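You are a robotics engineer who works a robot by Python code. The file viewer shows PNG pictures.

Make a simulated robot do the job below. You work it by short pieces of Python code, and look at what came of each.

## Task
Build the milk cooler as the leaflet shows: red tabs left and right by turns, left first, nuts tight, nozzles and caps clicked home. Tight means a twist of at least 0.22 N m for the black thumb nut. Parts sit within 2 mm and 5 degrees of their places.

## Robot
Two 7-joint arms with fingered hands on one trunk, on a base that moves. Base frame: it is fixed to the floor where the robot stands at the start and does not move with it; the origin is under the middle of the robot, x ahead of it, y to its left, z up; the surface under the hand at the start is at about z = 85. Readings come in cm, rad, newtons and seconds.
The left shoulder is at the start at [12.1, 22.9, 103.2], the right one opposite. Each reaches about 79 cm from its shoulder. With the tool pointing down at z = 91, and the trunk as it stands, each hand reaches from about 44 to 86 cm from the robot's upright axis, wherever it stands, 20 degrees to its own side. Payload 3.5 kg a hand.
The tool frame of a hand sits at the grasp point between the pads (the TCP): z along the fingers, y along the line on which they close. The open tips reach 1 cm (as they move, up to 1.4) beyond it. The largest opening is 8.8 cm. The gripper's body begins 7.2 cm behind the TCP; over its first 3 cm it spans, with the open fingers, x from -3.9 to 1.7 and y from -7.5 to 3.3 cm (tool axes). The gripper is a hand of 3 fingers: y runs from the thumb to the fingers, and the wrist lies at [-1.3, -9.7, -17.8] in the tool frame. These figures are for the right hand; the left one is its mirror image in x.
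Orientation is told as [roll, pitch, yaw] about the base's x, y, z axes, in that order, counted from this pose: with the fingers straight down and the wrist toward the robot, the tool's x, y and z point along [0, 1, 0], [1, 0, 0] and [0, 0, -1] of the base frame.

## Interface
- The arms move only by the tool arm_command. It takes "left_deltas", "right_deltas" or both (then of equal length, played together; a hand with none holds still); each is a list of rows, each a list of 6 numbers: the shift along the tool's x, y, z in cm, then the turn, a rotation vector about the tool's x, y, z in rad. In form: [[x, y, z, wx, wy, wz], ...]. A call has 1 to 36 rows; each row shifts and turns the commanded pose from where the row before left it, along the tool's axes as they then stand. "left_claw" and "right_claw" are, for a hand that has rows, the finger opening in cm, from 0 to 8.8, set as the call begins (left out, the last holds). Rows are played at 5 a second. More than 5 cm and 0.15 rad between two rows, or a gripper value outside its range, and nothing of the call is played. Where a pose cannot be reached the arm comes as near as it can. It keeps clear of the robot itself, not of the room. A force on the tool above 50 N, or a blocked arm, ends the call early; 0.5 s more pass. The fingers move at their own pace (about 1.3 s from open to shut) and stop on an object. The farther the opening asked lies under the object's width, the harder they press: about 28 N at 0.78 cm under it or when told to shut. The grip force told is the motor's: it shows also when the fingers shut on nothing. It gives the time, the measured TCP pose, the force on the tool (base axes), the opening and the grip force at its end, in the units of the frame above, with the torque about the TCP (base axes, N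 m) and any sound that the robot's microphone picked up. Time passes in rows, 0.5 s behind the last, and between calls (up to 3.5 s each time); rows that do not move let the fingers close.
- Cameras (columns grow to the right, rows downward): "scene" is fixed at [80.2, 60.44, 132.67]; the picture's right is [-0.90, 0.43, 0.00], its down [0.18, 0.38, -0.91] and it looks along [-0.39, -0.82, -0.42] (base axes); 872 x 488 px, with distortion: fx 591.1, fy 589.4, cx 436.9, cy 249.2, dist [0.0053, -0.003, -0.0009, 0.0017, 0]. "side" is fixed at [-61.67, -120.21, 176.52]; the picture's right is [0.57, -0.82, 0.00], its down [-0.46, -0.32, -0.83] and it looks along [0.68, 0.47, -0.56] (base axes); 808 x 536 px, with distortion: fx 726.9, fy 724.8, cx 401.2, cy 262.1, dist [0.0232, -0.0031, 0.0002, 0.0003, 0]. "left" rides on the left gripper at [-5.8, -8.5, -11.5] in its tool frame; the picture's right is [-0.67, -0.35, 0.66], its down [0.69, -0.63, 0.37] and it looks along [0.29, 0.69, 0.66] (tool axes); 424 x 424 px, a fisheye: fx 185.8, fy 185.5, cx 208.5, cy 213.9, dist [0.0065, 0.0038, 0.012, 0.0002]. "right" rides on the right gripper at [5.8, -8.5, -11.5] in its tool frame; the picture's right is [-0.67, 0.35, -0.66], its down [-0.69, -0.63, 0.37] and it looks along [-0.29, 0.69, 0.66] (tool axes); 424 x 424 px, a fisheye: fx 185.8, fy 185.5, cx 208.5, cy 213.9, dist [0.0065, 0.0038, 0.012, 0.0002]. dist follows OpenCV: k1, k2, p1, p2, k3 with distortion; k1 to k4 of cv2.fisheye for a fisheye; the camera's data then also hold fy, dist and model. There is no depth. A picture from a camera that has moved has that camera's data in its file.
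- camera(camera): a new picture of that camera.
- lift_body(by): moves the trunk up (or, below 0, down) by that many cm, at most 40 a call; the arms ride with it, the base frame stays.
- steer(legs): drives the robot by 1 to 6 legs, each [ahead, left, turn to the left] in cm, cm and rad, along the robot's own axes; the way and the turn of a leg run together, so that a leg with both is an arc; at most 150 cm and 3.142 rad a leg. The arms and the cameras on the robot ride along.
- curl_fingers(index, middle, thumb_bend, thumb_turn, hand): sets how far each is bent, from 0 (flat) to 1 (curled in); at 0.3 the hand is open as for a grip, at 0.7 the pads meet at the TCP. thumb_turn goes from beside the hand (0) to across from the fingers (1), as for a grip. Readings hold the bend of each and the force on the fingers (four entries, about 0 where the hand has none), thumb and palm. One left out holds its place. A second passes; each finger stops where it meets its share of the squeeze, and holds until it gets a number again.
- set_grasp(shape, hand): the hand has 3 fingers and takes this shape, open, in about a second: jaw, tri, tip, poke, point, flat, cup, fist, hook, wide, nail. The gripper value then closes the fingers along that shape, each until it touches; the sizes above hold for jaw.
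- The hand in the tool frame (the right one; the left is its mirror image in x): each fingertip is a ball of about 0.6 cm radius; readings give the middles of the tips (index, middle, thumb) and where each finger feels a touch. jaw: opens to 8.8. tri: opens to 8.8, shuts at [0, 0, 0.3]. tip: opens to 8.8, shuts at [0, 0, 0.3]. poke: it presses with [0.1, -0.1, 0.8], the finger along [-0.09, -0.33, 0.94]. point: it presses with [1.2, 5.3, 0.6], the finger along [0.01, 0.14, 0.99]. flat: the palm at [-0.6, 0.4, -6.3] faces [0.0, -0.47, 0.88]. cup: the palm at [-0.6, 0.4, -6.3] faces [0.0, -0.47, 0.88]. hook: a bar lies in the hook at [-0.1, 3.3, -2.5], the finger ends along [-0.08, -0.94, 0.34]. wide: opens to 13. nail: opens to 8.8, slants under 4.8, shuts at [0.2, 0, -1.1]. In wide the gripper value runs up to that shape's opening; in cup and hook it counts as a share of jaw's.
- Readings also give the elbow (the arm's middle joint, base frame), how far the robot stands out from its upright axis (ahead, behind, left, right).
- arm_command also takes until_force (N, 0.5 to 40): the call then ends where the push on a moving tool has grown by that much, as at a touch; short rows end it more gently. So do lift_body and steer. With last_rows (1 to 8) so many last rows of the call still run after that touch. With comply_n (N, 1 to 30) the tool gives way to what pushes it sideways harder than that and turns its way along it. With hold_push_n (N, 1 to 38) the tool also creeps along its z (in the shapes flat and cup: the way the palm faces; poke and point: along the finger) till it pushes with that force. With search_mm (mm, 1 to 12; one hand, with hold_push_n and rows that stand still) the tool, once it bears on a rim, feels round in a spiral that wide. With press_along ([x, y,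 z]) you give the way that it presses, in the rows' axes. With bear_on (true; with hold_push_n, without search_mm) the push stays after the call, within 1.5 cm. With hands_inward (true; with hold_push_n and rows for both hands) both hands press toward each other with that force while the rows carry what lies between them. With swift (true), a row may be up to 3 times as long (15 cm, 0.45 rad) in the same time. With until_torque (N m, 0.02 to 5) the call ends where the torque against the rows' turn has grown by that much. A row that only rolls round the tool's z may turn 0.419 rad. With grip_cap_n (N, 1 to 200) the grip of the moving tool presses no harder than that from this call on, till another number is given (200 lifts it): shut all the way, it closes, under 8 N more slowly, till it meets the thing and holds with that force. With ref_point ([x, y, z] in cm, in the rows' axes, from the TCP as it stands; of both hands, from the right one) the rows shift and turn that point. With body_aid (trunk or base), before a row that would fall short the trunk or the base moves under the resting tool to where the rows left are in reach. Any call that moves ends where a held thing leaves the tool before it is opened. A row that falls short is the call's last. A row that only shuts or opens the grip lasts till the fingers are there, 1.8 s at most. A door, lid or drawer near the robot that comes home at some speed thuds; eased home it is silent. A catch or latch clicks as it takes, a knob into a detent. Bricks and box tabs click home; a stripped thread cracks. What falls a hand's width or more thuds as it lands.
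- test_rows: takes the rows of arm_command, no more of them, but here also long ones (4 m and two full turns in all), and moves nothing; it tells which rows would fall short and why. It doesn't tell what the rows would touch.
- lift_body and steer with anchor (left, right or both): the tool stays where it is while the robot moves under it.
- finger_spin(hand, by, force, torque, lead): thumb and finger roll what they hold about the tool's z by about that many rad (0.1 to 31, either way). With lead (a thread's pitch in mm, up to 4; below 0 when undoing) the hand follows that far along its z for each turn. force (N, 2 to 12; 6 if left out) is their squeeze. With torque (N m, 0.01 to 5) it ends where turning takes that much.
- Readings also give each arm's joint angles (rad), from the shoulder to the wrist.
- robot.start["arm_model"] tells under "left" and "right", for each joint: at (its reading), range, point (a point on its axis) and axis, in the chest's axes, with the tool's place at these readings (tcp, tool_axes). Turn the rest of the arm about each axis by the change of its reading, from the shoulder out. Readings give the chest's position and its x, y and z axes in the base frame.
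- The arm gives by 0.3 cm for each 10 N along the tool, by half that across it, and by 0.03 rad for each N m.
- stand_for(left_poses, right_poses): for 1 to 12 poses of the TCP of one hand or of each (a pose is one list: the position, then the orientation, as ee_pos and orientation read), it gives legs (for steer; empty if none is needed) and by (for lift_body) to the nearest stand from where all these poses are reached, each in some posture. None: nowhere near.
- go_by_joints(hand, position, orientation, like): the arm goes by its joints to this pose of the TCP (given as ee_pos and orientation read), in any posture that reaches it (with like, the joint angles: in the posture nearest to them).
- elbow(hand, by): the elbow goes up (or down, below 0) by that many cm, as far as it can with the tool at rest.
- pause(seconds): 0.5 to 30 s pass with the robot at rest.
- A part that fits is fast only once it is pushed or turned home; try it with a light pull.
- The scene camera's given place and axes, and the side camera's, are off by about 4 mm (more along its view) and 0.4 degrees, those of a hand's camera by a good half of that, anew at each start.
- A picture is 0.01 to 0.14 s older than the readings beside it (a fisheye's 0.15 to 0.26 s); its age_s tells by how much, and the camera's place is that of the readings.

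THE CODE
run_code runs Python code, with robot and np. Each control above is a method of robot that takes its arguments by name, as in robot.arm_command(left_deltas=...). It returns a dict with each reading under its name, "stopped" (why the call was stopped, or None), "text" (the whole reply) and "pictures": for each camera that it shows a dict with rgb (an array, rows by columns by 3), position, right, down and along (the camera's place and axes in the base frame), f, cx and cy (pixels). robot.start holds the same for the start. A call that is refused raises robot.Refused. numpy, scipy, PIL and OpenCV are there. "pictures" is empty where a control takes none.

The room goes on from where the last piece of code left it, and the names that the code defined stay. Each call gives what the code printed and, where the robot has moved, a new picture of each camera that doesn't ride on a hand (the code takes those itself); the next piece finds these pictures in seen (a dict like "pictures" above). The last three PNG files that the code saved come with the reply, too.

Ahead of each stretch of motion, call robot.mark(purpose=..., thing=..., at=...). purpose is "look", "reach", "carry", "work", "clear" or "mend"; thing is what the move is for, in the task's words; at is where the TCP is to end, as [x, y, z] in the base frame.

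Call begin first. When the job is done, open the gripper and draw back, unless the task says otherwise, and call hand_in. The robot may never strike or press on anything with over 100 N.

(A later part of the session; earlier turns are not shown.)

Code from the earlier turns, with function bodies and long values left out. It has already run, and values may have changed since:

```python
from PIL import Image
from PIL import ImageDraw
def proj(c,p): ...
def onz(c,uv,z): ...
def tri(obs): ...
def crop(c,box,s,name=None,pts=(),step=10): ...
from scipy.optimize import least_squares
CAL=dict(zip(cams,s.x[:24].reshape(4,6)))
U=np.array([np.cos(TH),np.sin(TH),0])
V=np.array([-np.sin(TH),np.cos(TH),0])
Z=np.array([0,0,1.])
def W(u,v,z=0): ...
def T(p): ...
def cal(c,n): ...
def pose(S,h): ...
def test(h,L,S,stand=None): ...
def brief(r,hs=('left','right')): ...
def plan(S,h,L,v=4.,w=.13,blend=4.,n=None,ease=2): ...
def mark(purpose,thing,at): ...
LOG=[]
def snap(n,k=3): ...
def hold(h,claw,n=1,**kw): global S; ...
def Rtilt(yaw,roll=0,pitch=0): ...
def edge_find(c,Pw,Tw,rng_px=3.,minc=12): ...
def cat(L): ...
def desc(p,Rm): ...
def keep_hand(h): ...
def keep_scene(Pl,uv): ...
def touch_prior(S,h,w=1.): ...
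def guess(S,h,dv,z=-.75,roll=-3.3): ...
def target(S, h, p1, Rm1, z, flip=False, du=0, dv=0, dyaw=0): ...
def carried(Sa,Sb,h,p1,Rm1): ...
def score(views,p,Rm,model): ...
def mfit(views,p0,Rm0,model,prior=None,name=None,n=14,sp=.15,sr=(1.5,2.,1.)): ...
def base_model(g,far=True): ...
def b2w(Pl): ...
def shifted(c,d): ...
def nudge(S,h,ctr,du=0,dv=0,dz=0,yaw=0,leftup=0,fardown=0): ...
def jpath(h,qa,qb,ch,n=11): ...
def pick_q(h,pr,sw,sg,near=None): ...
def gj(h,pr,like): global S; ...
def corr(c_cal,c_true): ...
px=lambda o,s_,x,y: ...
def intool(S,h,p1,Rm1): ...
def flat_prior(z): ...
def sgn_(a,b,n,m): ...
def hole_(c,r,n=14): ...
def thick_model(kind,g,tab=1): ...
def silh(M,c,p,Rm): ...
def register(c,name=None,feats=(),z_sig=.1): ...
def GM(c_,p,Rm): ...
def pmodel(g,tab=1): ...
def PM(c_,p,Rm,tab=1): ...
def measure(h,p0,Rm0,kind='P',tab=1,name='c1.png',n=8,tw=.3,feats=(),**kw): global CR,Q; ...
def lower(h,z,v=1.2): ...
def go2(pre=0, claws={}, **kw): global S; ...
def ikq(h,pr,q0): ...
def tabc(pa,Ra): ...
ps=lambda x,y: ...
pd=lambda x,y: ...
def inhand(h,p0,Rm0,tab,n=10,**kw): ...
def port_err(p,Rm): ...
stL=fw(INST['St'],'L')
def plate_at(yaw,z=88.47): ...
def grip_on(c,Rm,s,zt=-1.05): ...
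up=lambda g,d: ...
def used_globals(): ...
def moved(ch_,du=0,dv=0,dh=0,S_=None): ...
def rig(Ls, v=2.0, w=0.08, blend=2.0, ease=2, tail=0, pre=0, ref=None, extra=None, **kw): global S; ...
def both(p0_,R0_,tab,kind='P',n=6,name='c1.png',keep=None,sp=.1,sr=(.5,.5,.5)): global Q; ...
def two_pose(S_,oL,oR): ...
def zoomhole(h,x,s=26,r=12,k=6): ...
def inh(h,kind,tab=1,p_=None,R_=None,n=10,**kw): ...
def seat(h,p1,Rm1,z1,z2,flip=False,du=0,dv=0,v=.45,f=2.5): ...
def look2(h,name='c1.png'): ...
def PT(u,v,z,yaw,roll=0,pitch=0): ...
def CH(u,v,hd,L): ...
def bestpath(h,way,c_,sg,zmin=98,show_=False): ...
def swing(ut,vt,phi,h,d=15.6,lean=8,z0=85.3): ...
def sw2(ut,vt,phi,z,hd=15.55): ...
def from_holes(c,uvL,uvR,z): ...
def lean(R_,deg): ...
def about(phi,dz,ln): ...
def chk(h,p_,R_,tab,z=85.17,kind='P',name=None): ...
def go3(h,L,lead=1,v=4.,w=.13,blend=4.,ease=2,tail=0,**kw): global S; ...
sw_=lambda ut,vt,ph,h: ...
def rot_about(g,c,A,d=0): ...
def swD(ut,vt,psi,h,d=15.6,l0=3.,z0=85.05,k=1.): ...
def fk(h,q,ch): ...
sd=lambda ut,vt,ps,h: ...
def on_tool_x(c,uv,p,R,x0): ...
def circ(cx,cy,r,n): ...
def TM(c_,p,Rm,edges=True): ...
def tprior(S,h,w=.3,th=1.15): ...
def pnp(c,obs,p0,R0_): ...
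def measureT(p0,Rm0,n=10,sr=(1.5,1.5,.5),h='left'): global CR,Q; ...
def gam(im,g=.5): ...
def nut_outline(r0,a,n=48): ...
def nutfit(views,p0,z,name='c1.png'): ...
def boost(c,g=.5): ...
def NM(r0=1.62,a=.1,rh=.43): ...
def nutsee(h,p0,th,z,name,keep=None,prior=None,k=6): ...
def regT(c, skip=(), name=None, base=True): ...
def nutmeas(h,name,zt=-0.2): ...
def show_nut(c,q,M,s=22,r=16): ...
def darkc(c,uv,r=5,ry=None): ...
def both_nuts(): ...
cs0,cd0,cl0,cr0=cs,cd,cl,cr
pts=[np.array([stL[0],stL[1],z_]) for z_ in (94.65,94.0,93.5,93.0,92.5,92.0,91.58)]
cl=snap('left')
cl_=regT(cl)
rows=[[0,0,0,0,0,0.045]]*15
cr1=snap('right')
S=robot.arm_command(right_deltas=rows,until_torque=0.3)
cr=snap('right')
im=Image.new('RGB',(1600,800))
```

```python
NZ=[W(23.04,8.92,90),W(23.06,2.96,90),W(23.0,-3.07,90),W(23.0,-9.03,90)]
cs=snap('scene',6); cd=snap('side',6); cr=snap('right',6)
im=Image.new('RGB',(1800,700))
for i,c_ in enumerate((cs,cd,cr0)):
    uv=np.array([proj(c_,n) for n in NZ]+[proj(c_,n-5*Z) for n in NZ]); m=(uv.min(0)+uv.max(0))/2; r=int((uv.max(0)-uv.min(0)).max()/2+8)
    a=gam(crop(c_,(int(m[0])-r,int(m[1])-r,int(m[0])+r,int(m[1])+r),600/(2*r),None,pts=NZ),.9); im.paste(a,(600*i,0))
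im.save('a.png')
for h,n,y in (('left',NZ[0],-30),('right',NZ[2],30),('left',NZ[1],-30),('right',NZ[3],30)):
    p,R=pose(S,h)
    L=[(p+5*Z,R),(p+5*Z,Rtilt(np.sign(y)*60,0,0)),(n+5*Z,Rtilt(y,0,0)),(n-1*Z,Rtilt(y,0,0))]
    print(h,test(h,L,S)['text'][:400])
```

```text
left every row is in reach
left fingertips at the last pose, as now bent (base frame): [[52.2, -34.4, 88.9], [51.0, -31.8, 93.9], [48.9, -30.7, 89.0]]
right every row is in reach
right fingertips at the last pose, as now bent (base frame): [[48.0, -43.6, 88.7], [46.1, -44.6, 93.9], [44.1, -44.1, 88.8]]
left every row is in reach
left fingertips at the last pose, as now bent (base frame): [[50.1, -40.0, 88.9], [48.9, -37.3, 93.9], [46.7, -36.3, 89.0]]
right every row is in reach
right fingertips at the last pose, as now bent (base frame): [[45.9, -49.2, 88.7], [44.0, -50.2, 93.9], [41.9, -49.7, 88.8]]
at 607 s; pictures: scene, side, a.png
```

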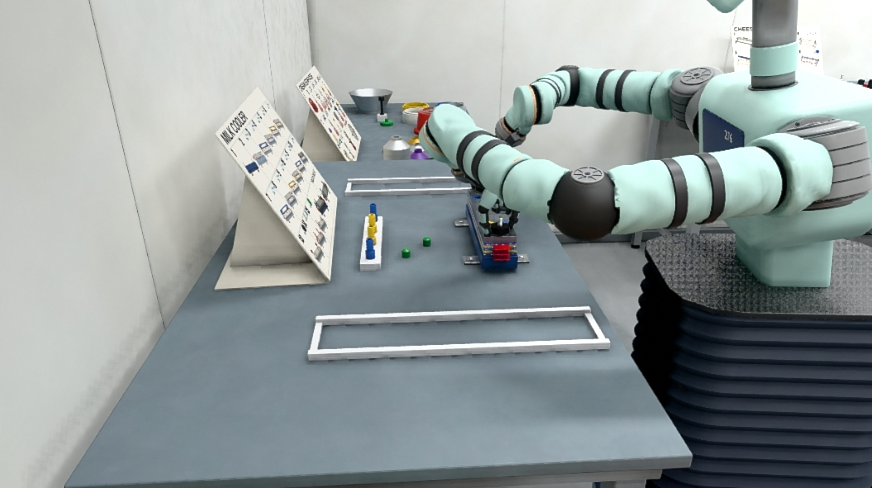

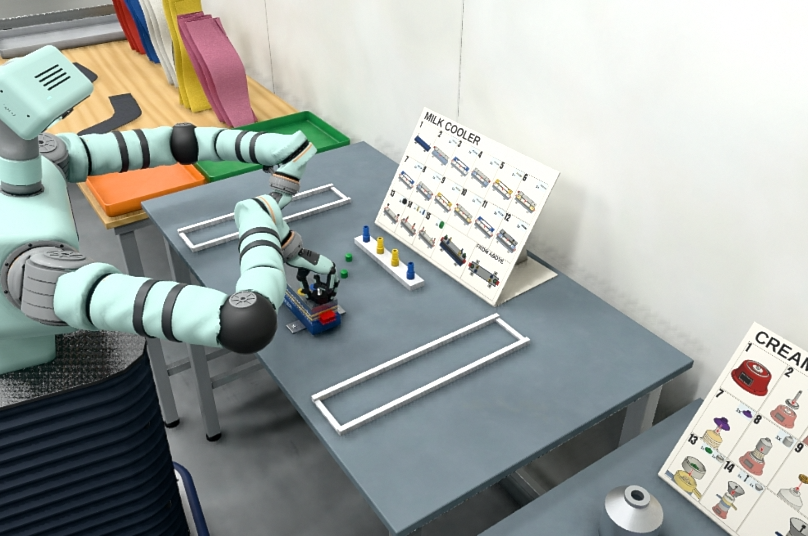

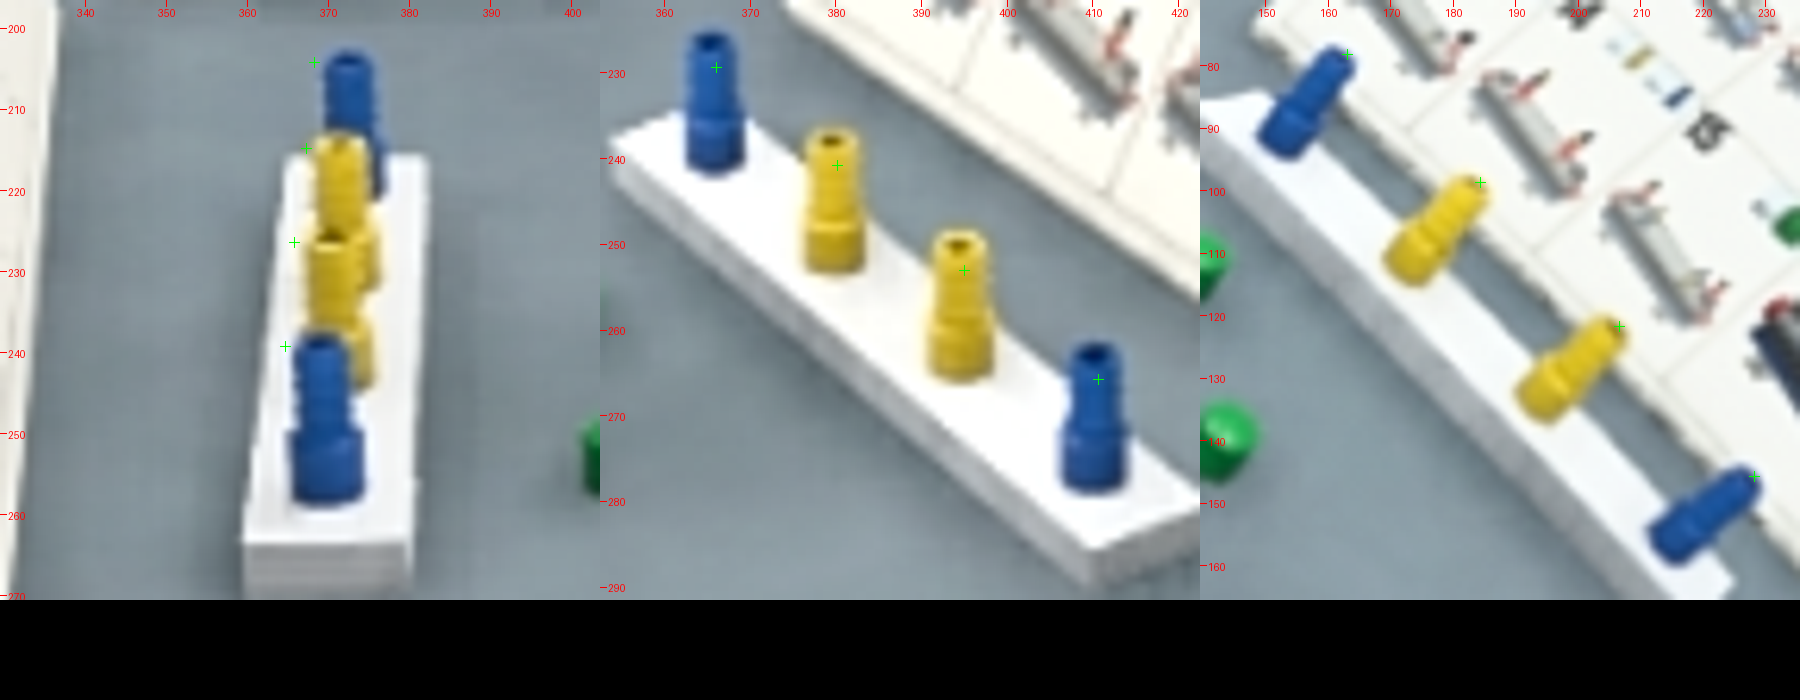

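```python
pl,Rl=pose(S,'left'); pr,Rr=pose(S,'right')
Ll=[(pl+.3*Z,Rtilt(-140,0,0)),(pl+.3*Z,Rtilt(-85,0,0)),(pl+.25*Z,Rtilt(-22,0,0))]
Lr=[(pr+2.5*Z,Rr),(pr+5.0*Z+2*U,Rtilt(-30,0,0)),PT(16,-5,97,15),PT(22.6,-3.1,94.5,30)]
n=max(len(plan(S,'left',Ll,4,.14,1)),len(plan(S,'right',Lr,3,.13,3)))
rl=[[0.]*6]*1+plan(S,'left',Ll,4,.14,1,n)+[[0.]*6]; rr=[[0.]*6]*2+plan(S,'right',Lr,3,.13,3,n)
print(n,robot.test_rows(left_deltas=rl,right_deltas=rr)['text'][:600])
print(np.round(rr[:8],2)); print(np.abs(np.array(rl)[:,3:]).max())
```

```text
19 every row is in reach
left fingertips at the last pose, as now bent (base frame): [[31.9, -23.8, 92.5], [30.3, -21.4, 97.5], [28.0, -20.6, 92.6]]
right fingertips at the last pose, as now bent (base frame): [[47.6, -43.5, 94.2], [45.8, -44.5, 99.4], [43.7, -44.0, 94.3]]
[[ 0.    0.    0.    0.    0.    0.  ]
 [ 0.    0.    0.    0.    0.    0.  ]
 [ 0.01  0.01 -0.63  0.    0.    0.  ]
 [ 0.09  0.12 -1.24  0.    0.    0.  ]
 [ 0.42  0.54 -1.6   0.   -0.   -0.05]
 [ 0.97  1.03 -1.18  0.   -0.   -0.07]
 [ 0.85  0.68 -0.24  0.   -0.   -0.07]
 [ 1.11  0.87  0.02  0.    0.   -0.08]]
0.13472368045407992
at 607 s; pictures: scene, side
```

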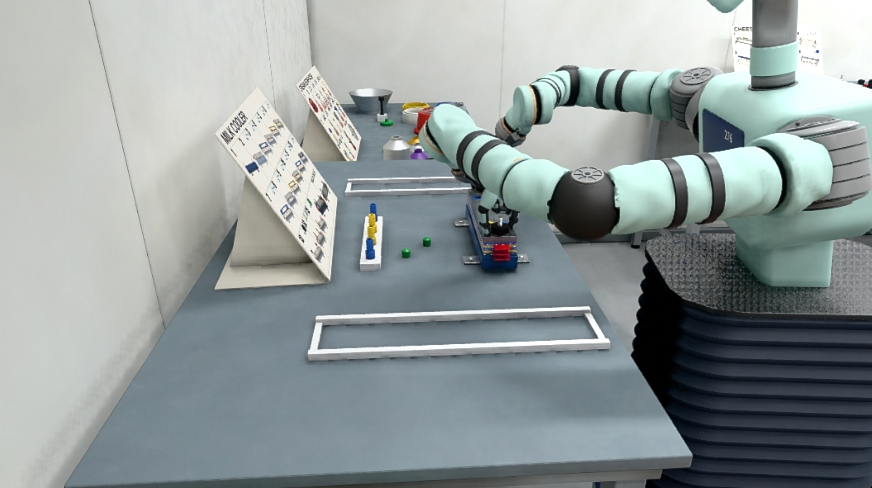

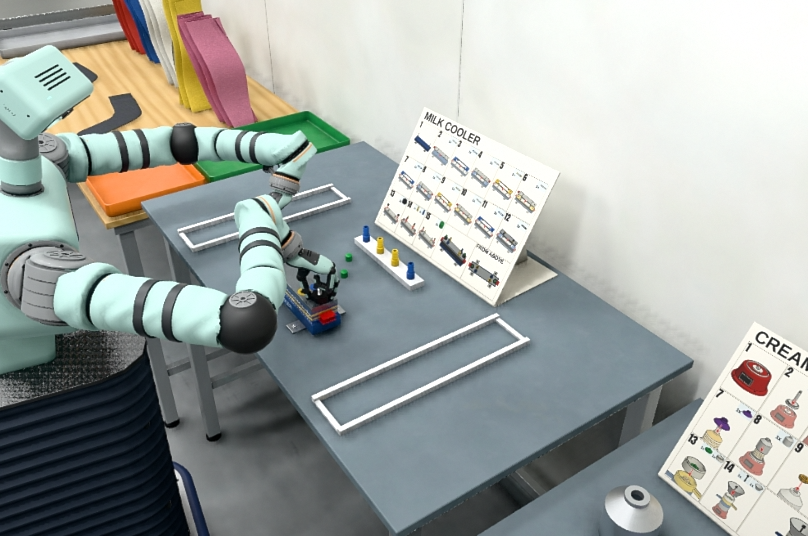

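```python
rl=plan(S,'left',[(pl+.35*Z,Rl)],1,1,1,1)+[[0.]*6]
Sx=dict(S); Sx['left_ee_pos']=list(pl+.35*Z)
rl=rl+plan(Sx,'left',[(pl+.35*Z,Rtilt(-85,0,0)),(pl+.25*Z,Rtilt(-22,0,0))],4,.14,1,n)
mark('reach','yellow nozzle',W(22.6,-3.1,94.5))
S=robot.arm_command(left_deltas=rl,right_deltas=rr,left_claw=5.2,right_claw=5.0); LOG.append(S); brief(S)
cl=snap('left'); cl_=regT(cl); p,R=pose(S,'left'); print('stud in tool',(R.T@(stL-p-(cl_['position']-cl['position']))).round(2),(R.T@(stL-p)).round(2))
gam(crop(cl_,(180,210,250,280),800/70,None,pts=pts),.5).save('b.png')
```

```text
t 612.2 stopped None
left T [ 0.28 11.3  92.87] rp [-0.003 -0.001] yaw -22.04 F [0.2, -0.5, -0.3] M [0.02, 0.03, 0.02] gap 5.18 gf 0.1 ff [0.1, 0.0, 0.1, 0.0, 0.1, 0.1]
    q [1.621, 0.84, -1.26, 2.096, 1.456, -1.702, 1.936] elb [ -7.  45. 112.] tips [[0.02, 3.26, 0.33], [0.72, -0.26, -4.04], [0.01, -3.27, 0.14]]
right T [22.69 -3.29 94.57] rp [0.    0.002] yaw 30.04 F [0.0, 0.2, 0.3] M [0.02, 0.01, 0.01] gap 5.05 gf 0.0 ff [0.0, 0.1, 0.0, 0.0, 0.0, 0.1]
    q [1.581, 0.445, -0.71, 0.679, 1.576, -1.356, 0.147] elb [-13. -15. 108.] tips [[-0.01, 3.18, 0.33], [-0.75, -0.38, -4.06], [-0.02, -3.3, 0.3]]
{"left joints allow a turn about the tool's z of": [2.443, -1.571], "right joints allow a turn about the tool's z of": [1.222, -0.175]}
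camera shift u,v,z 0.01 0.217 -0.211 rot mrad [ 0.7  2.  -2.1] 196
stud in tool [-0.2  -0.16 -1.99] [ 0.   -0.24 -1.78]
at 612 s; pictures: scene, side, b.png
```

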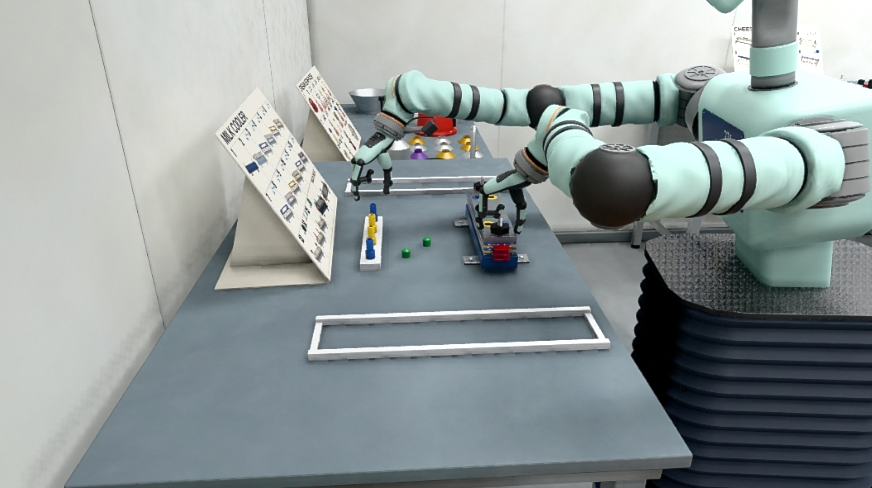

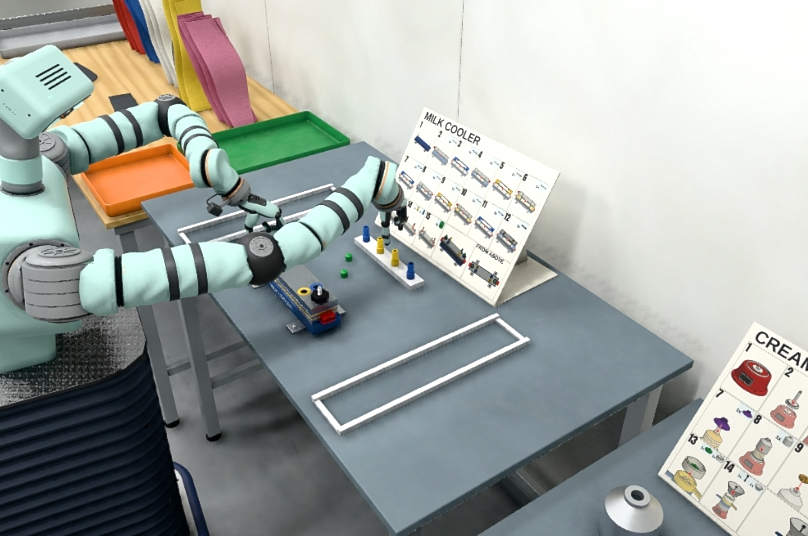

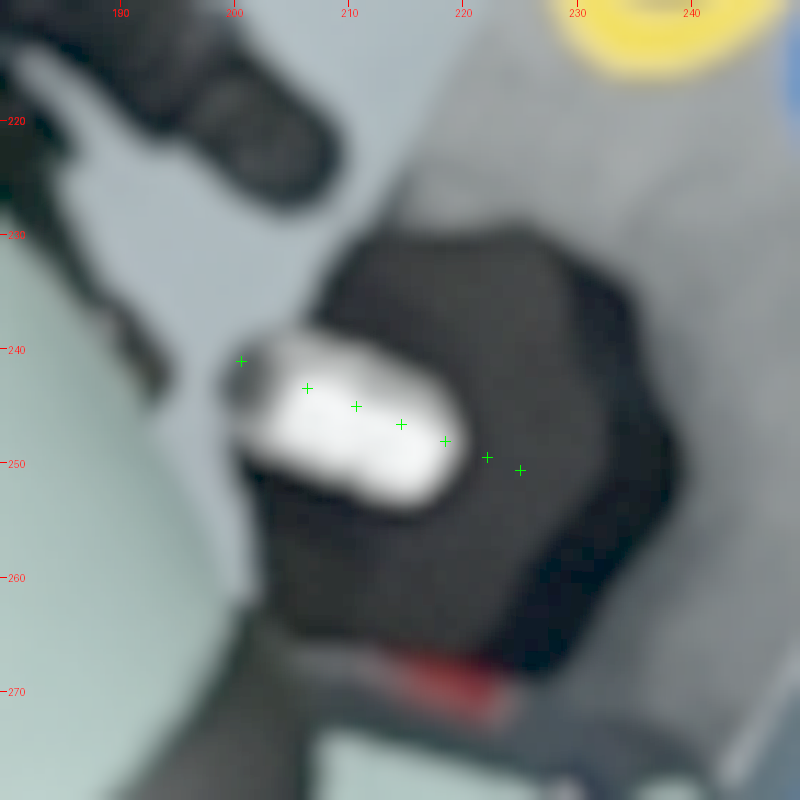

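```python
mark('work','black thumb nut',W(0.1,11.3,92.8))
S=robot.arm_command(left_deltas=[[-.1,-.12,.05,0,0,0]]+[[0.]*6]*4,left_claw=1.8); LOG.append(S); brief(S,['left'])
cl1=snap('left')
S=robot.arm_command(left_deltas=[[0,0,0,0,0,0.04]]*20,until_torque=0.29); LOG.append(S); brief(S,['left'])
cl=snap('left')
im=Image.new('RGB',(1600,800))
for i,c_ in enumerate((cl1,cl)): im.paste(gam(crop(c_,(180,210,250,280),800/70,None),.5),(800*i,0))
im.save('b.png')
```

```text
t 614.3 stopped None
left T [-0.04 11.18 92.78] rp [-0.003 -0.001] yaw -22.04 F [3.0, 0.9, 0.3] M [-0.01, -0.02, 0.02] gap 2.37 gf 19.4 ff [20.5, 0.0, 0.0, 0.0, 19.1, 0.0]
    q [1.623, 0.834, -1.264, 2.101, 1.456, -1.709, 1.948] elb [ -7.  45. 112.] tips [[0.05, 1.91, 0.27], [0.66, -0.18, -4.91], [0.0, -2.07, 0.24]]
{'left_mean force': [0.63, 0.4, 0.21], 'left_touch': [[0.06, 1.68, 0.38], None, [0.08, -1.72, 0.31]], 'right_mean force': [-0.11, -0.09, 0.07], "left joints allow a turn about the tool's z of": [2.443, -1.396]}
t 620.5 stopped stopped in row 20 (left hand): the torque grew by the amount asked; the commanded pose is now the measured one
left T [-0.69 10.75 92.73] rp [-0.008 -0.006] yaw -64.79 F [-9.5, -1.5, 0.9] M [-0.02, 0.01, 0.21] gap 2.31 gf 18.8 ff [15.3, 0.1, 0.0, 0.0, 21.3, 0.0]
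    q [1.45, 0.923, -1.091, 2.011, 1.599, -1.234, 0.794] elb [ -8.  49. 109.] tips [[0.0, 1.54, 0.28], [0.66, -0.18, -4.91], [-0.39, -1.75, 0.23]]
{'left_touch': [[0.12, 1.32, 0.36], None, [-0.1, -1.53, 0.19]], "left joints allow a turn about the tool's z of": [1.745, -2.269], 'stopped in row 20 (left hand)': 'the torque grew by the amount asked; the commanded pose is now the measured one'}
at 621 s; pictures: scene, side, b.png
```

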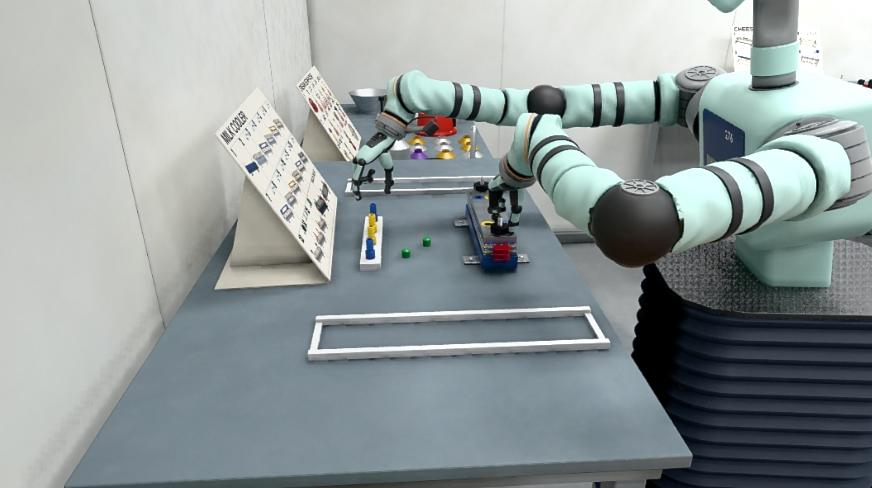

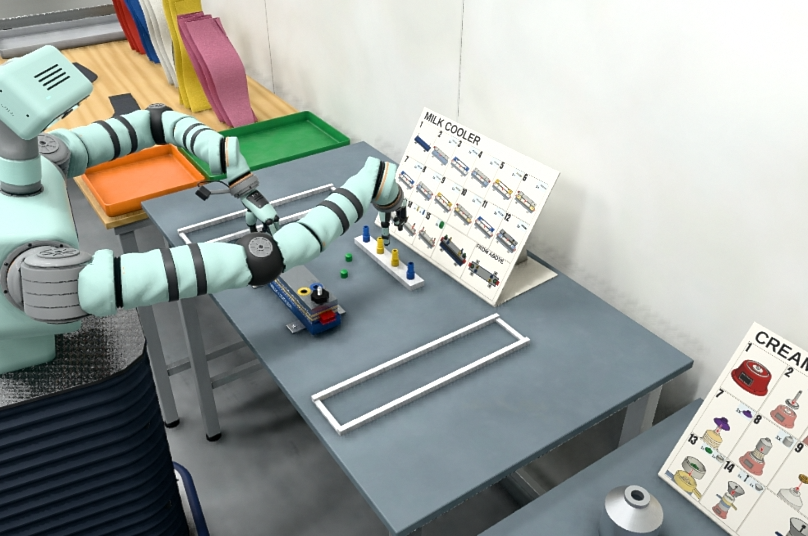

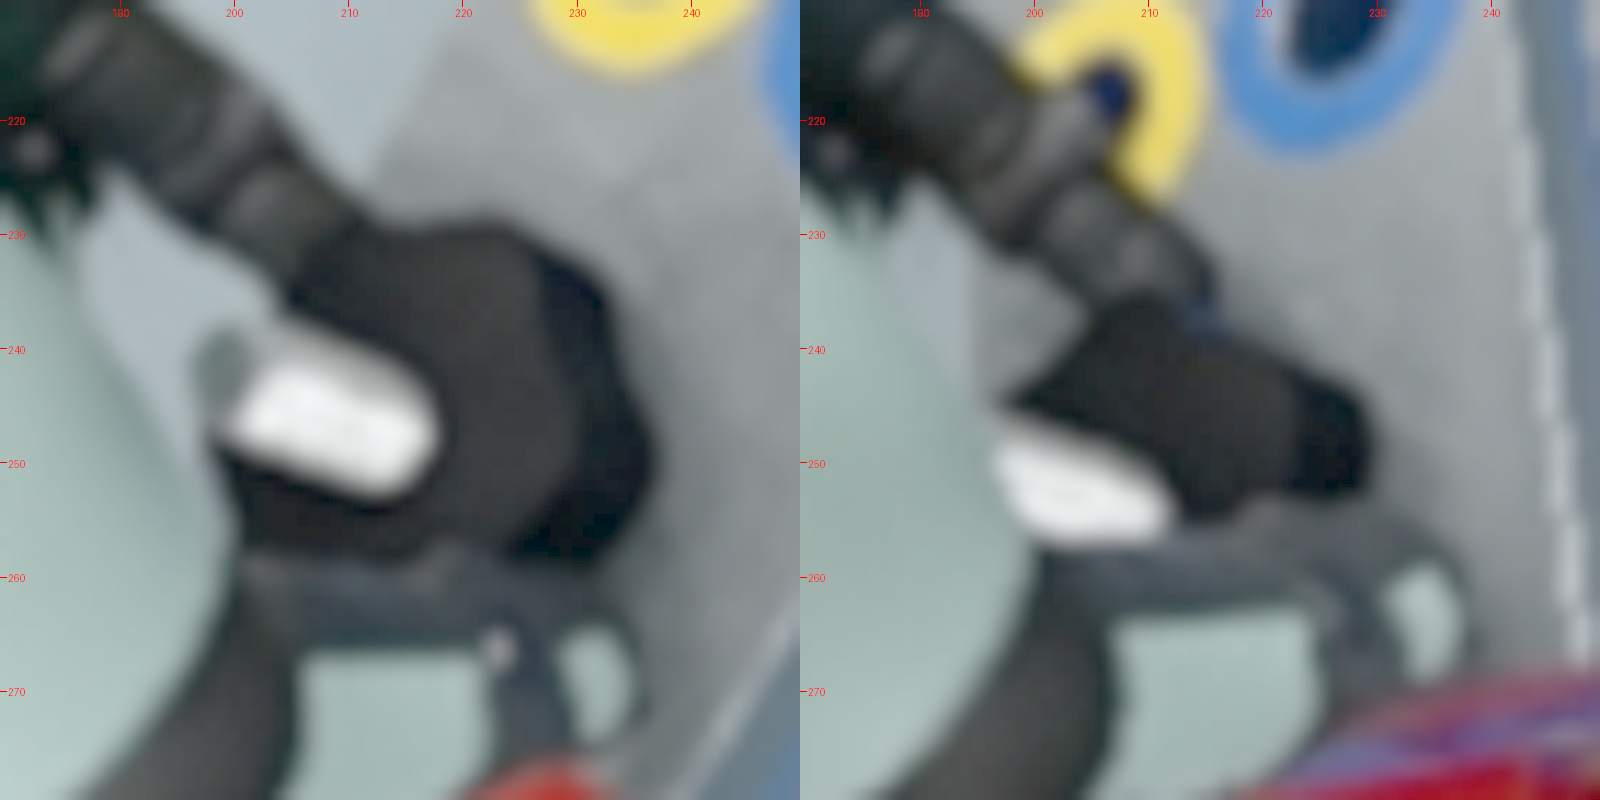

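```python
import cv2
def rect(c,ctr,half,z,n=500):
    uu,vv=np.meshgrid(np.linspace(half,-half,n),np.linspace(half,-half,n),indexing='ij')
    P=np.array([ctr[0],ctr[1],z])+uu.reshape(-1,1)*U+vv.reshape(-1,1)*V
    uv=proj(c,P).reshape(n,n,2).astype(np.float32)
    return Image.fromarray(cv2.remap(c['rgb'],uv[...,0],uv[...,1],cv2.INTER_CUBIC))
a1=regT(cl1); a2=regT(cl)
im=Image.new('RGB',(1400,700))
for i,c_ in enumerate((a1,a2)):
    r_=gam(rect(c_,stL,3,92.97,700),.45); D_=ImageDraw.Draw(r_)
    for k in range(0,360,15):
        a_=np.radians(k); D_.line([(350-200*np.sin(a_),350-200*np.cos(a_)),(350-(215+10*(k%45==0))*np.sin(a_),350-(215+10*(k%45==0))*np.cos(a_))],fill=(255,0,0))
    im.paste(r_,(700*i,0))
im.save('b.png')
```

```text
camera shift u,v,z 0.021 0.237 -0.125 rot mrad [ 1.4  1.6 -1.2] 196
camera shift u,v,z 0.039 0.257 -0.229 rot mrad [1.1 0.3 5.4] 172
at 621 s; pictures: b.png
```

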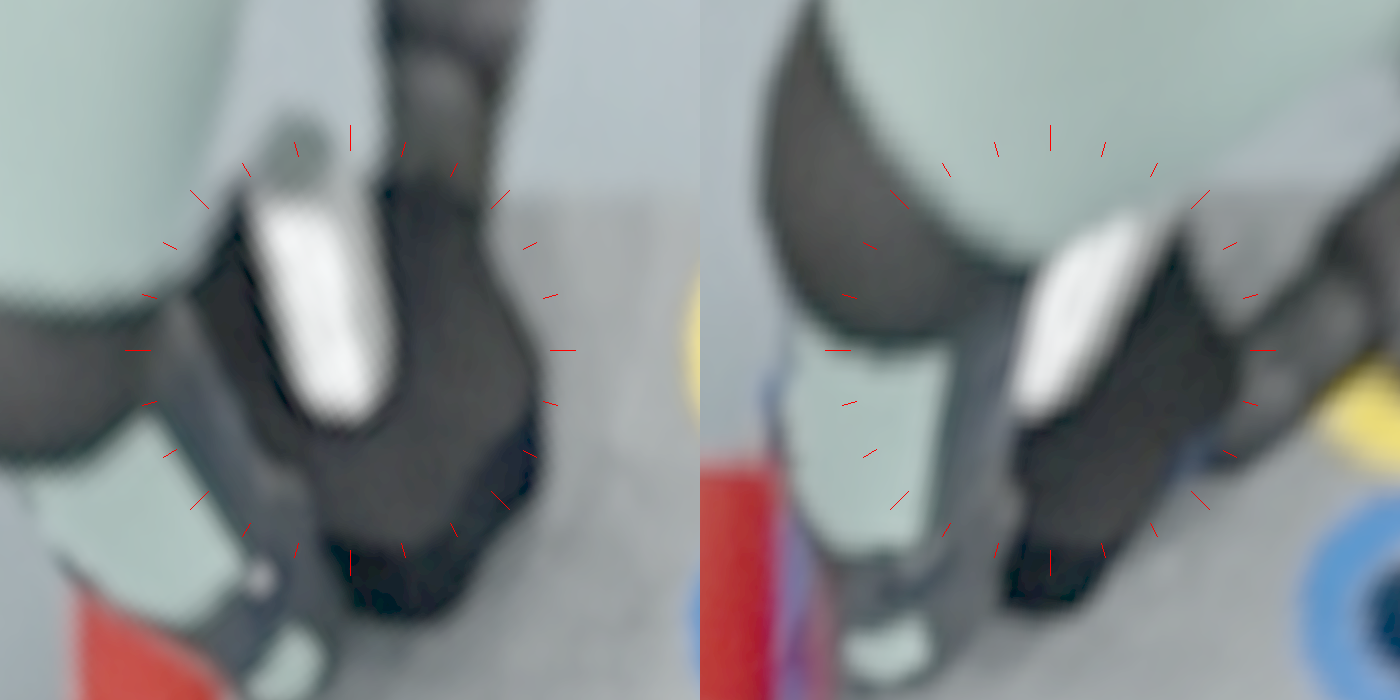

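```python
pl,Rl=pose(S,'left')
mark('reach','blue nozzle',W(22.7,8.9,94.5))
go3('left',[(pl+2.5*Z+.3*U+.3*V,Rl),(pl+5.0*Z+2.5*U,Rtilt(-60,0,0)),PT(16,9.5,97,-40),PT(22.7,8.9,94.5,-30)],lead=2,v=3,blend=3,tail=0,left_claw=5.0)
for h in ('left','right'):
    S=robot.set_grasp(shape='tri',hand=h); LOG.append(S)
brief(S)
cl=snap('left',4); cr=snap('right',4); cs=cal(snap('scene',4),'scene'); cd=cal(snap('side',4),'side')
im=Image.new('RGB',(1696,848))
im.paste(crop(cl,(0,0,424,424),2,None,pts=NZ,step=0),(0,0)); im.paste(crop(cr,(0,0,424,424),2,None,pts=NZ,step=0),(848,0)); im.save('b.png')
```

```text
rows 13
t 625.3 stopped None
left T [22.94  8.89 94.51] rp [ 0.004 -0.003] yaw -30.52 F [-0.1, -0.7, -0.5] M [0.0, 0.01, 0.02] gap 4.99 gf 0.0 ff [0.0, 0.1, 0.0, 0.0, 0.1, 0.0]
    q [1.677, 0.51, -1.126, 0.908, 1.557, -1.232, 0.737] elb [ -6.  35. 111.] tips [[-0.05, 3.1, 0.32], [0.72, -0.44, -4.07], [0.03, -3.16, 0.18]]
{"left joints allow a turn about the tool's z of": [0.524, -1.047]}
t 627.1 stopped None
left T [22.94  8.84 94.6 ] rp [0.003 0.   ] yaw -30.41 F [0.0, 0.1, -0.3] M [-0.01, 0.0, 0.01] gap 8.01 gf 0.0 ff [0.1, 0.0, 0.0, 0.0, 0.0, 0.1]
    q [1.677, 0.506, -1.126, 0.904, 1.559, -1.232, 0.735] elb [ -6.  35. 111.] tips [[-0.72, 5.0, 0.23], [0.66, 4.9, 0.28], [0.0, -4.98, 0.1]]
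right T [22.57 -3.39 94.61] rp [0.002 0.002] yaw 29.92 F [-0.1, -0.4, -0.7] M [-0.01, 0.01, 0.0] gap 8.4 gf 0.1 ff [0.0, 0.0, 0.0, 0.0, 0.0, 0.0]
    q [1.578, 0.449, -0.709, 0.689, 1.578, -1.36, 0.155] elb [-13. -15. 108.] tips [[0.72, 4.79, 0.32], [-0.75, 4.43, 0.35], [0.01, -4.84, 0.18]]
at 628 s; pictures: scene, side, b.png
```

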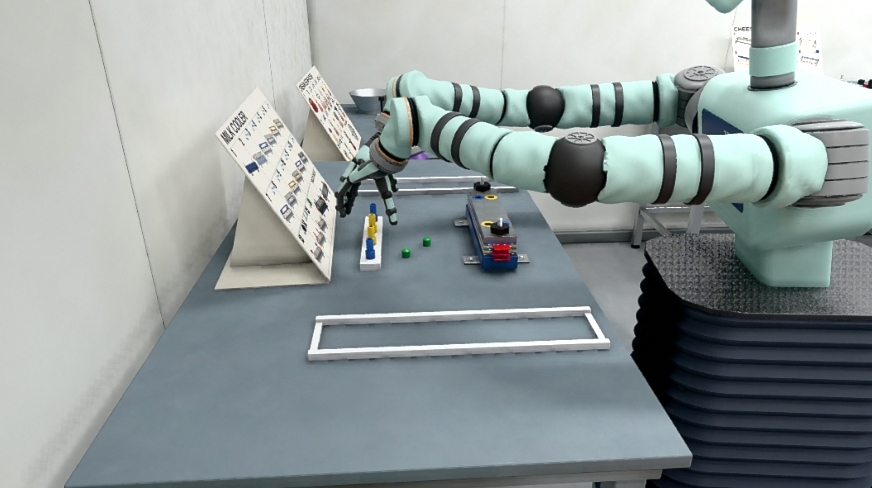

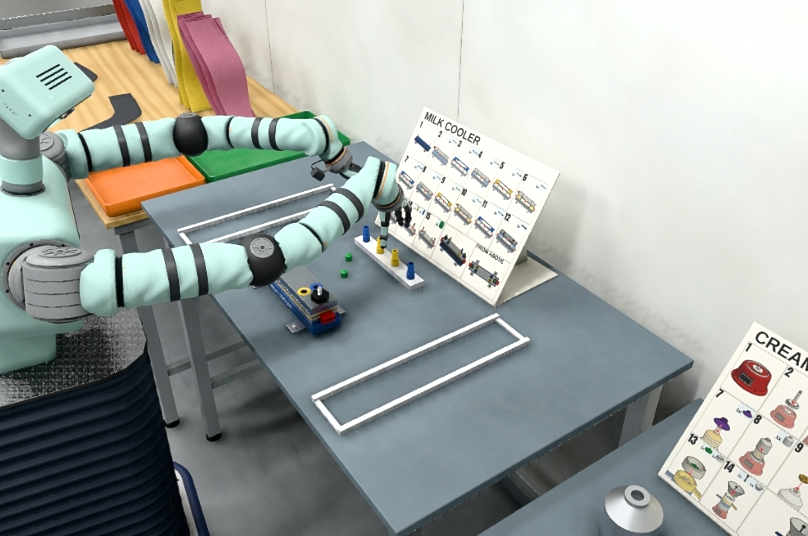

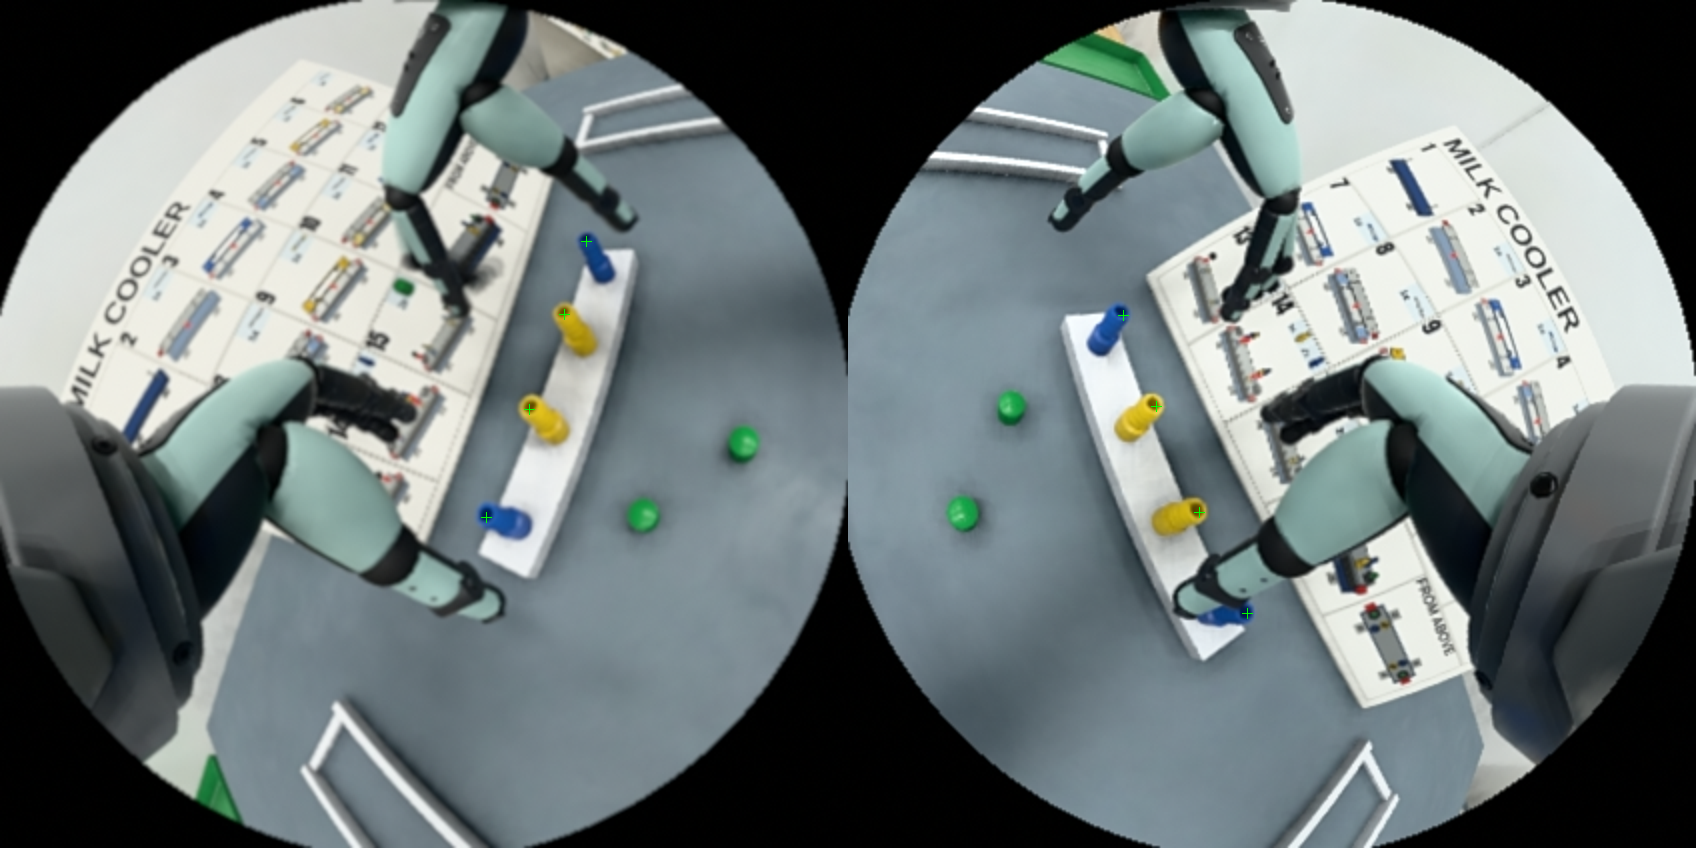

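```python
print({k:np.round(v,4) for k,v in CAL.items()})
im=Image.new('RGB',(1600,800))
for j,c_ in enumerate((cl,cr)):
    for i,n_ in enumerate(NZ):
        uv=proj(c_,n_-1.5*Z).round().astype(int)
        im.paste(gam(crop(c_,(uv[0]-20,uv[1]-20,uv[0]+20,uv[1]+20),10,None,pts=[n_,n_-2*Z,n_-3.6*Z],step=5),.8),(400*i,400*j))
im.save('a.png')
```

```text
{'scene': array([-0.364,  0.04 , -0.039, -0.   , -0.004, -0.001]), 'side': array([-0.158,  0.343,  0.318, -0.002,  0.002, -0.002]), 'left': array([ 0.097,  0.033,  0.15 , -0.004,  0.002,  0.   ]), 'right': array([ 0.179,  0.046, -0.058, -0.002, -0.002,  0.   ])}
at 628 s; pictures: a.png
```

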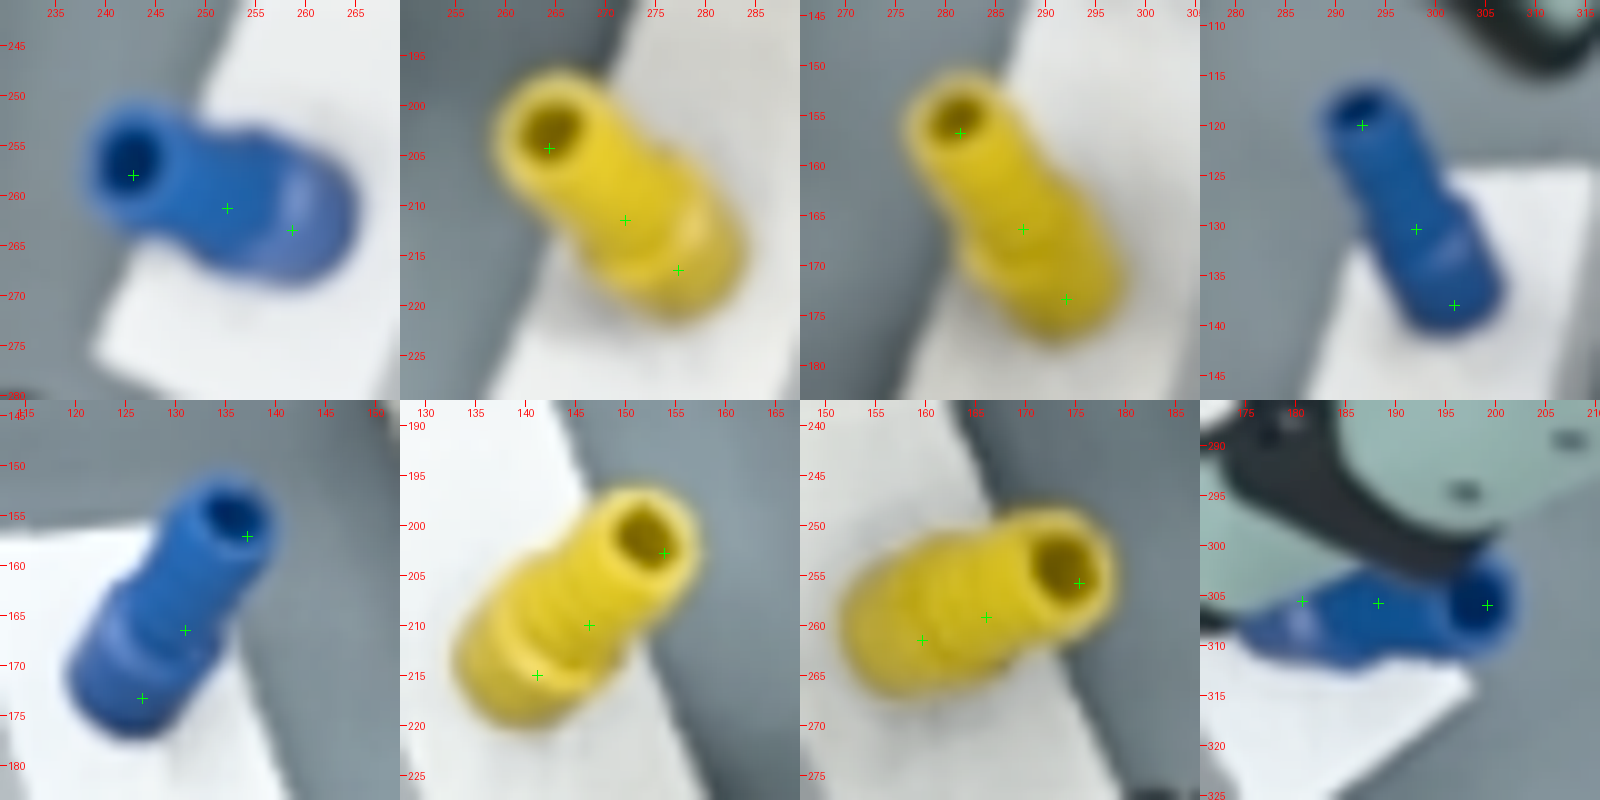

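```python
cl=cal(cl,'left'); cr=cal(cr,'right')
gl=[(242.8,256.7),(264.5,202.7),(281.3,155.4),(292.3,118.2)]; gr=[(135.6,155),(152,201.3),(173.9,254.5),(198.3,305.8)]
gd=[(365.3,226.4),(379.5,238),(394.3,250.1),(410.3,262.9)]
for i in range(4):
    a=darkc(cl,gl[i],4.5 if i<2 else 3.5); b=darkc(cr,gr[i],4.5 if i>1 else 3.5)
    p,e=tri([(cl,a),(cr,b)]); p2,e2=tri([(cl,a),(cr,b),(cd,gd[i])])
    print(i,a.round(1),b.round(1),T(p).round(2),e,T(p2).round(2),e2)
def sil(c,top,ax,prof):
    # silhouette points + tangents of a body of revolution; prof: list of (r,z0,z1,cap0,cap1), z measured down from the top along -ax
    Ps,Ts=[],[]
    for r,z0,z1,c0,c1 in prof:
        for z_ in np.linspace(z0,z1,max(3,int((z1-z0)/.15)))[1:-1]:
            q=top-z_*ax; w=c['position']-q; w=w-(w@ax)*ax; dist=np.linalg.norm(w); w/=dist; s=np.cross(ax,w); ca=r/dist; sa=np.sqrt(1-ca*ca)
            for k in (1,-1): Ps.append(q+r*(ca*w+k*sa*s)); Ts.append(ax)
        for z_,on,sg in ((z0,c0,-1),(z1,c1,1)):
            if not on: continue
            q=top-z_*ax; w=c['position']-q; w=w-(w@ax)*ax; w/=np.linalg.norm(w); s=np.cross(ax,w)
            for a in np.radians(np.linspace(-75,75,11)):
                Ps.append(q+r*(sg*np.cos(a)*w+np.sin(a)*s)); Ts.append(-sg*np.sin(a)*w+np.cos(a)*s)
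    return np.array(Ps),np.array(Ts)
def nprof(g): return [(g[0],0,g[2]-.9,1,0),(g[1],g[2],g[3],0,1)]
def fitN(views,top,g,free=True,ax=None):
    x=np.r_[top,g,0,0]
    for it in range(6):
        obs=[]
        axf=lambda x:(Z+x[7]*U+x[8]*V)/np.linalg.norm(Z+x[7]*U+x[8]*V)
        P0=[sil(c,x[:3],axf(x),nprof(x[3:7])) for c in views]
        obs=[edge_find(c,P,Tn,2.5 if it<3 else 1.3,8) for c,(P,Tn) in zip(views,P0)]
        def res(y):
            out=[]
            for c,(e,n,ok,b) in zip(views,obs):
                P,_=sil(c,y[:3],axf(y),nprof(y[3:7]))
                if len(P)!=len(e): P=P0[[id(v) for v in views].index(id(c))][0]
                out.append((((proj(c,P)-e)*n).sum(1))[ok]/.4)
            return np.r_[np.concatenate(out),(y[3:7]-g)/(np.array([.2,.2,.001,.4]) if free else .001),y[7:]/.03]
        x=least_squares(res,x,loss='cauchy',diff_step=None,x_scale=.1).x
    return x,obs
g0=np.array([.575,.8,2.3,3.6])
for i in range(3):
    x,obs=fitN([cl,cr],NZ[i],g0); print(i,T(x[:3]).round(2),x[3:].round(3))
```

```text
Traceback (most recent call last):
  File "code265", line 5, in <module>
    a=darkc(cl,gl[i],4.5 if i<2 else 3.5); b=darkc(cr,gr[i],4.5 if i>1 else 3.5)
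  File "code245", line 5, in darkc
    yy,xx=np.mgrid[int(uv[1])-ry-2:int(uv[1])+ry+4,int(uv[0])-r-2:int(uv[0])+r+4]; D_=np.hypot((xx-uv[0])/r,(yy-uv[1])/ry); v=g[yy,xx]
                                                                                                                              ~^^^^^^^
IndexError: arrays used as indices must be of integer (or boolean) type
at 628 s; pictures: none, as the robot has not moved
```

```python
for i in range(4):
    a=darkc(cl,gl[i],4); b=darkc(cr,gr[i],4)
    p,e=tri([(cl,a),(cr,b)]); p2,e2=tri([(cl,a),(cr,b),(cd,gd[i])])
    print(i,a.round(1),b.round(1),T(p).round(2),e,T(p2).round(2),e2)
def sil(c,top,ax,prof):
    # silhouette points + tangents of a body of revolution; prof: list of (r,z0,z1,cap0,cap1,n), z measured down from the top along -ax
    Ps,Ts=[],[]
    for r,z0,z1,c0,c1,n in prof:
        for z_ in np.linspace(z0,z1,n+2)[1:-1]:
            q=top-z_*ax; w=c['position']-q; w=w-(w@ax)*ax; dist=np.linalg.norm(w); w/=dist; s=np.cross(ax,w); ca=r/dist; sa=np.sqrt(1-ca*ca)
            for k in (1,-1): Ps.append(q+r*(ca*w+k*sa*s)); Ts.append(ax)
        for z_,on,sg in ((z0,c0,-1),(z1,c1,1)):
            if not on: continue
            q=top-z_*ax; w=c['position']-q; w=w-(w@ax)*ax; w/=np.linalg.norm(w); s=np.cross(ax,w)
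            for a in np.radians(np.linspace(-75,75,11)):
                Ps.append(q+r*(sg*np.cos(a)*w+np.sin(a)*s)); Ts.append(-sg*np.sin(a)*w+np.cos(a)*s)
    return np.array(Ps),np.array(Ts)
def nprof(g): return [(g[0],0,g[2]-.9,1,0,7),(g[1],g[2],g[3],0,1,7)]
axf=lambda a,b:(Z+a*U+b*V)/np.linalg.norm(Z+a*U+b*V)
def fitN(views,top,g,free=True):
    x=np.r_[top,g,0,0]
    for it in range(6):
        P0=[sil(c,x[:3],axf(*x[7:]),nprof(x[3:7])) for c in views]
        obs=[edge_find(c,P,Tn,2.5 if it<3 else 1.3,8) for c,(P,Tn) in zip(views,P0)]
        def res(y):
            out=[(((proj(c,sil(c,y[:3],axf(*y[7:]),nprof(y[3:7]))[0])-e)*n).sum(1))[ok]/.4 for c,(e,n,ok,b) in zip(views,obs)]
            return np.r_[np.concatenate(out),(y[3:7]-g)/(np.array([.2,.2,.001,.4]) if free else .001),y[7:]/.03]
        x=least_squares(res,x,loss='cauchy',x_scale=.1).x
    return x,obs
g0=np.array([.575,.8,2.3,3.6])
for i in range(3):
    x,obs=fitN([cl,cr],NZ[i],g0); print(i,T(x[:3]).round(2),x[3:].round(3))
for i,c_ in ((0,cl),(2,cr)):
    print(i,T(onz(c_,darkc(c_,(gl if i==0 else gr)[i],4),90.05)).round(2))
```

```text
0 [242.7 256.7] [135.9 155.2] [22.72  8.8  90.45] [array([-0.3, -0.1]), array([-0.2,  0.1])] [22.88  8.86 90.18] [array([-0.3,  0.4]), array([-0.1,  1. ]), array([-0.1, -0.3])]
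1 [264.7 202.8] [152.  201.5] [22.82  2.96 90.24] [array([-0.1, -0. ]), array([-0.1,  0. ])] [22.93  2.94 90.06] [array([-0.2,  0.4]), array([0.1, 0.7]), array([-0.1, -0.2])]
2 [281.2 155.5] [173.7 254.4] [22.91 -3.01 90.09] [array([-0.1, -0. ]), array([-0.1,  0. ])] [22.94 -3.03 90.03] [array([-0.1,  0.1]), array([-0.1,  0.2]), array([-0. , -0.1])]
3 [292.6 119.1] [197.3 304.6] [22.95 -8.97 89.97] [array([-0.1, -0. ]), array([-0.2,  0.1])] [22.99 -9.   89.95] [array([-0.3, -0.1]), array([0.1, 0.1]), array([-0.2,  0.1])]
0 [22.73  8.82 89.97] [0.648 0.822 2.3   3.154 0.005 0.009]
1 [22.84  2.96 90.22] [0.662 0.84  2.3   3.6   0.01  0.007]
2 [22.96 -3.01 89.62] [ 0.696  0.832  2.3    3.193  0.026 -0.005]
0 [22.95  8.81 90.05]
2 [22.95 -3.01 90.05]
at 628 s; pictures: none, as the robot has not moved
```

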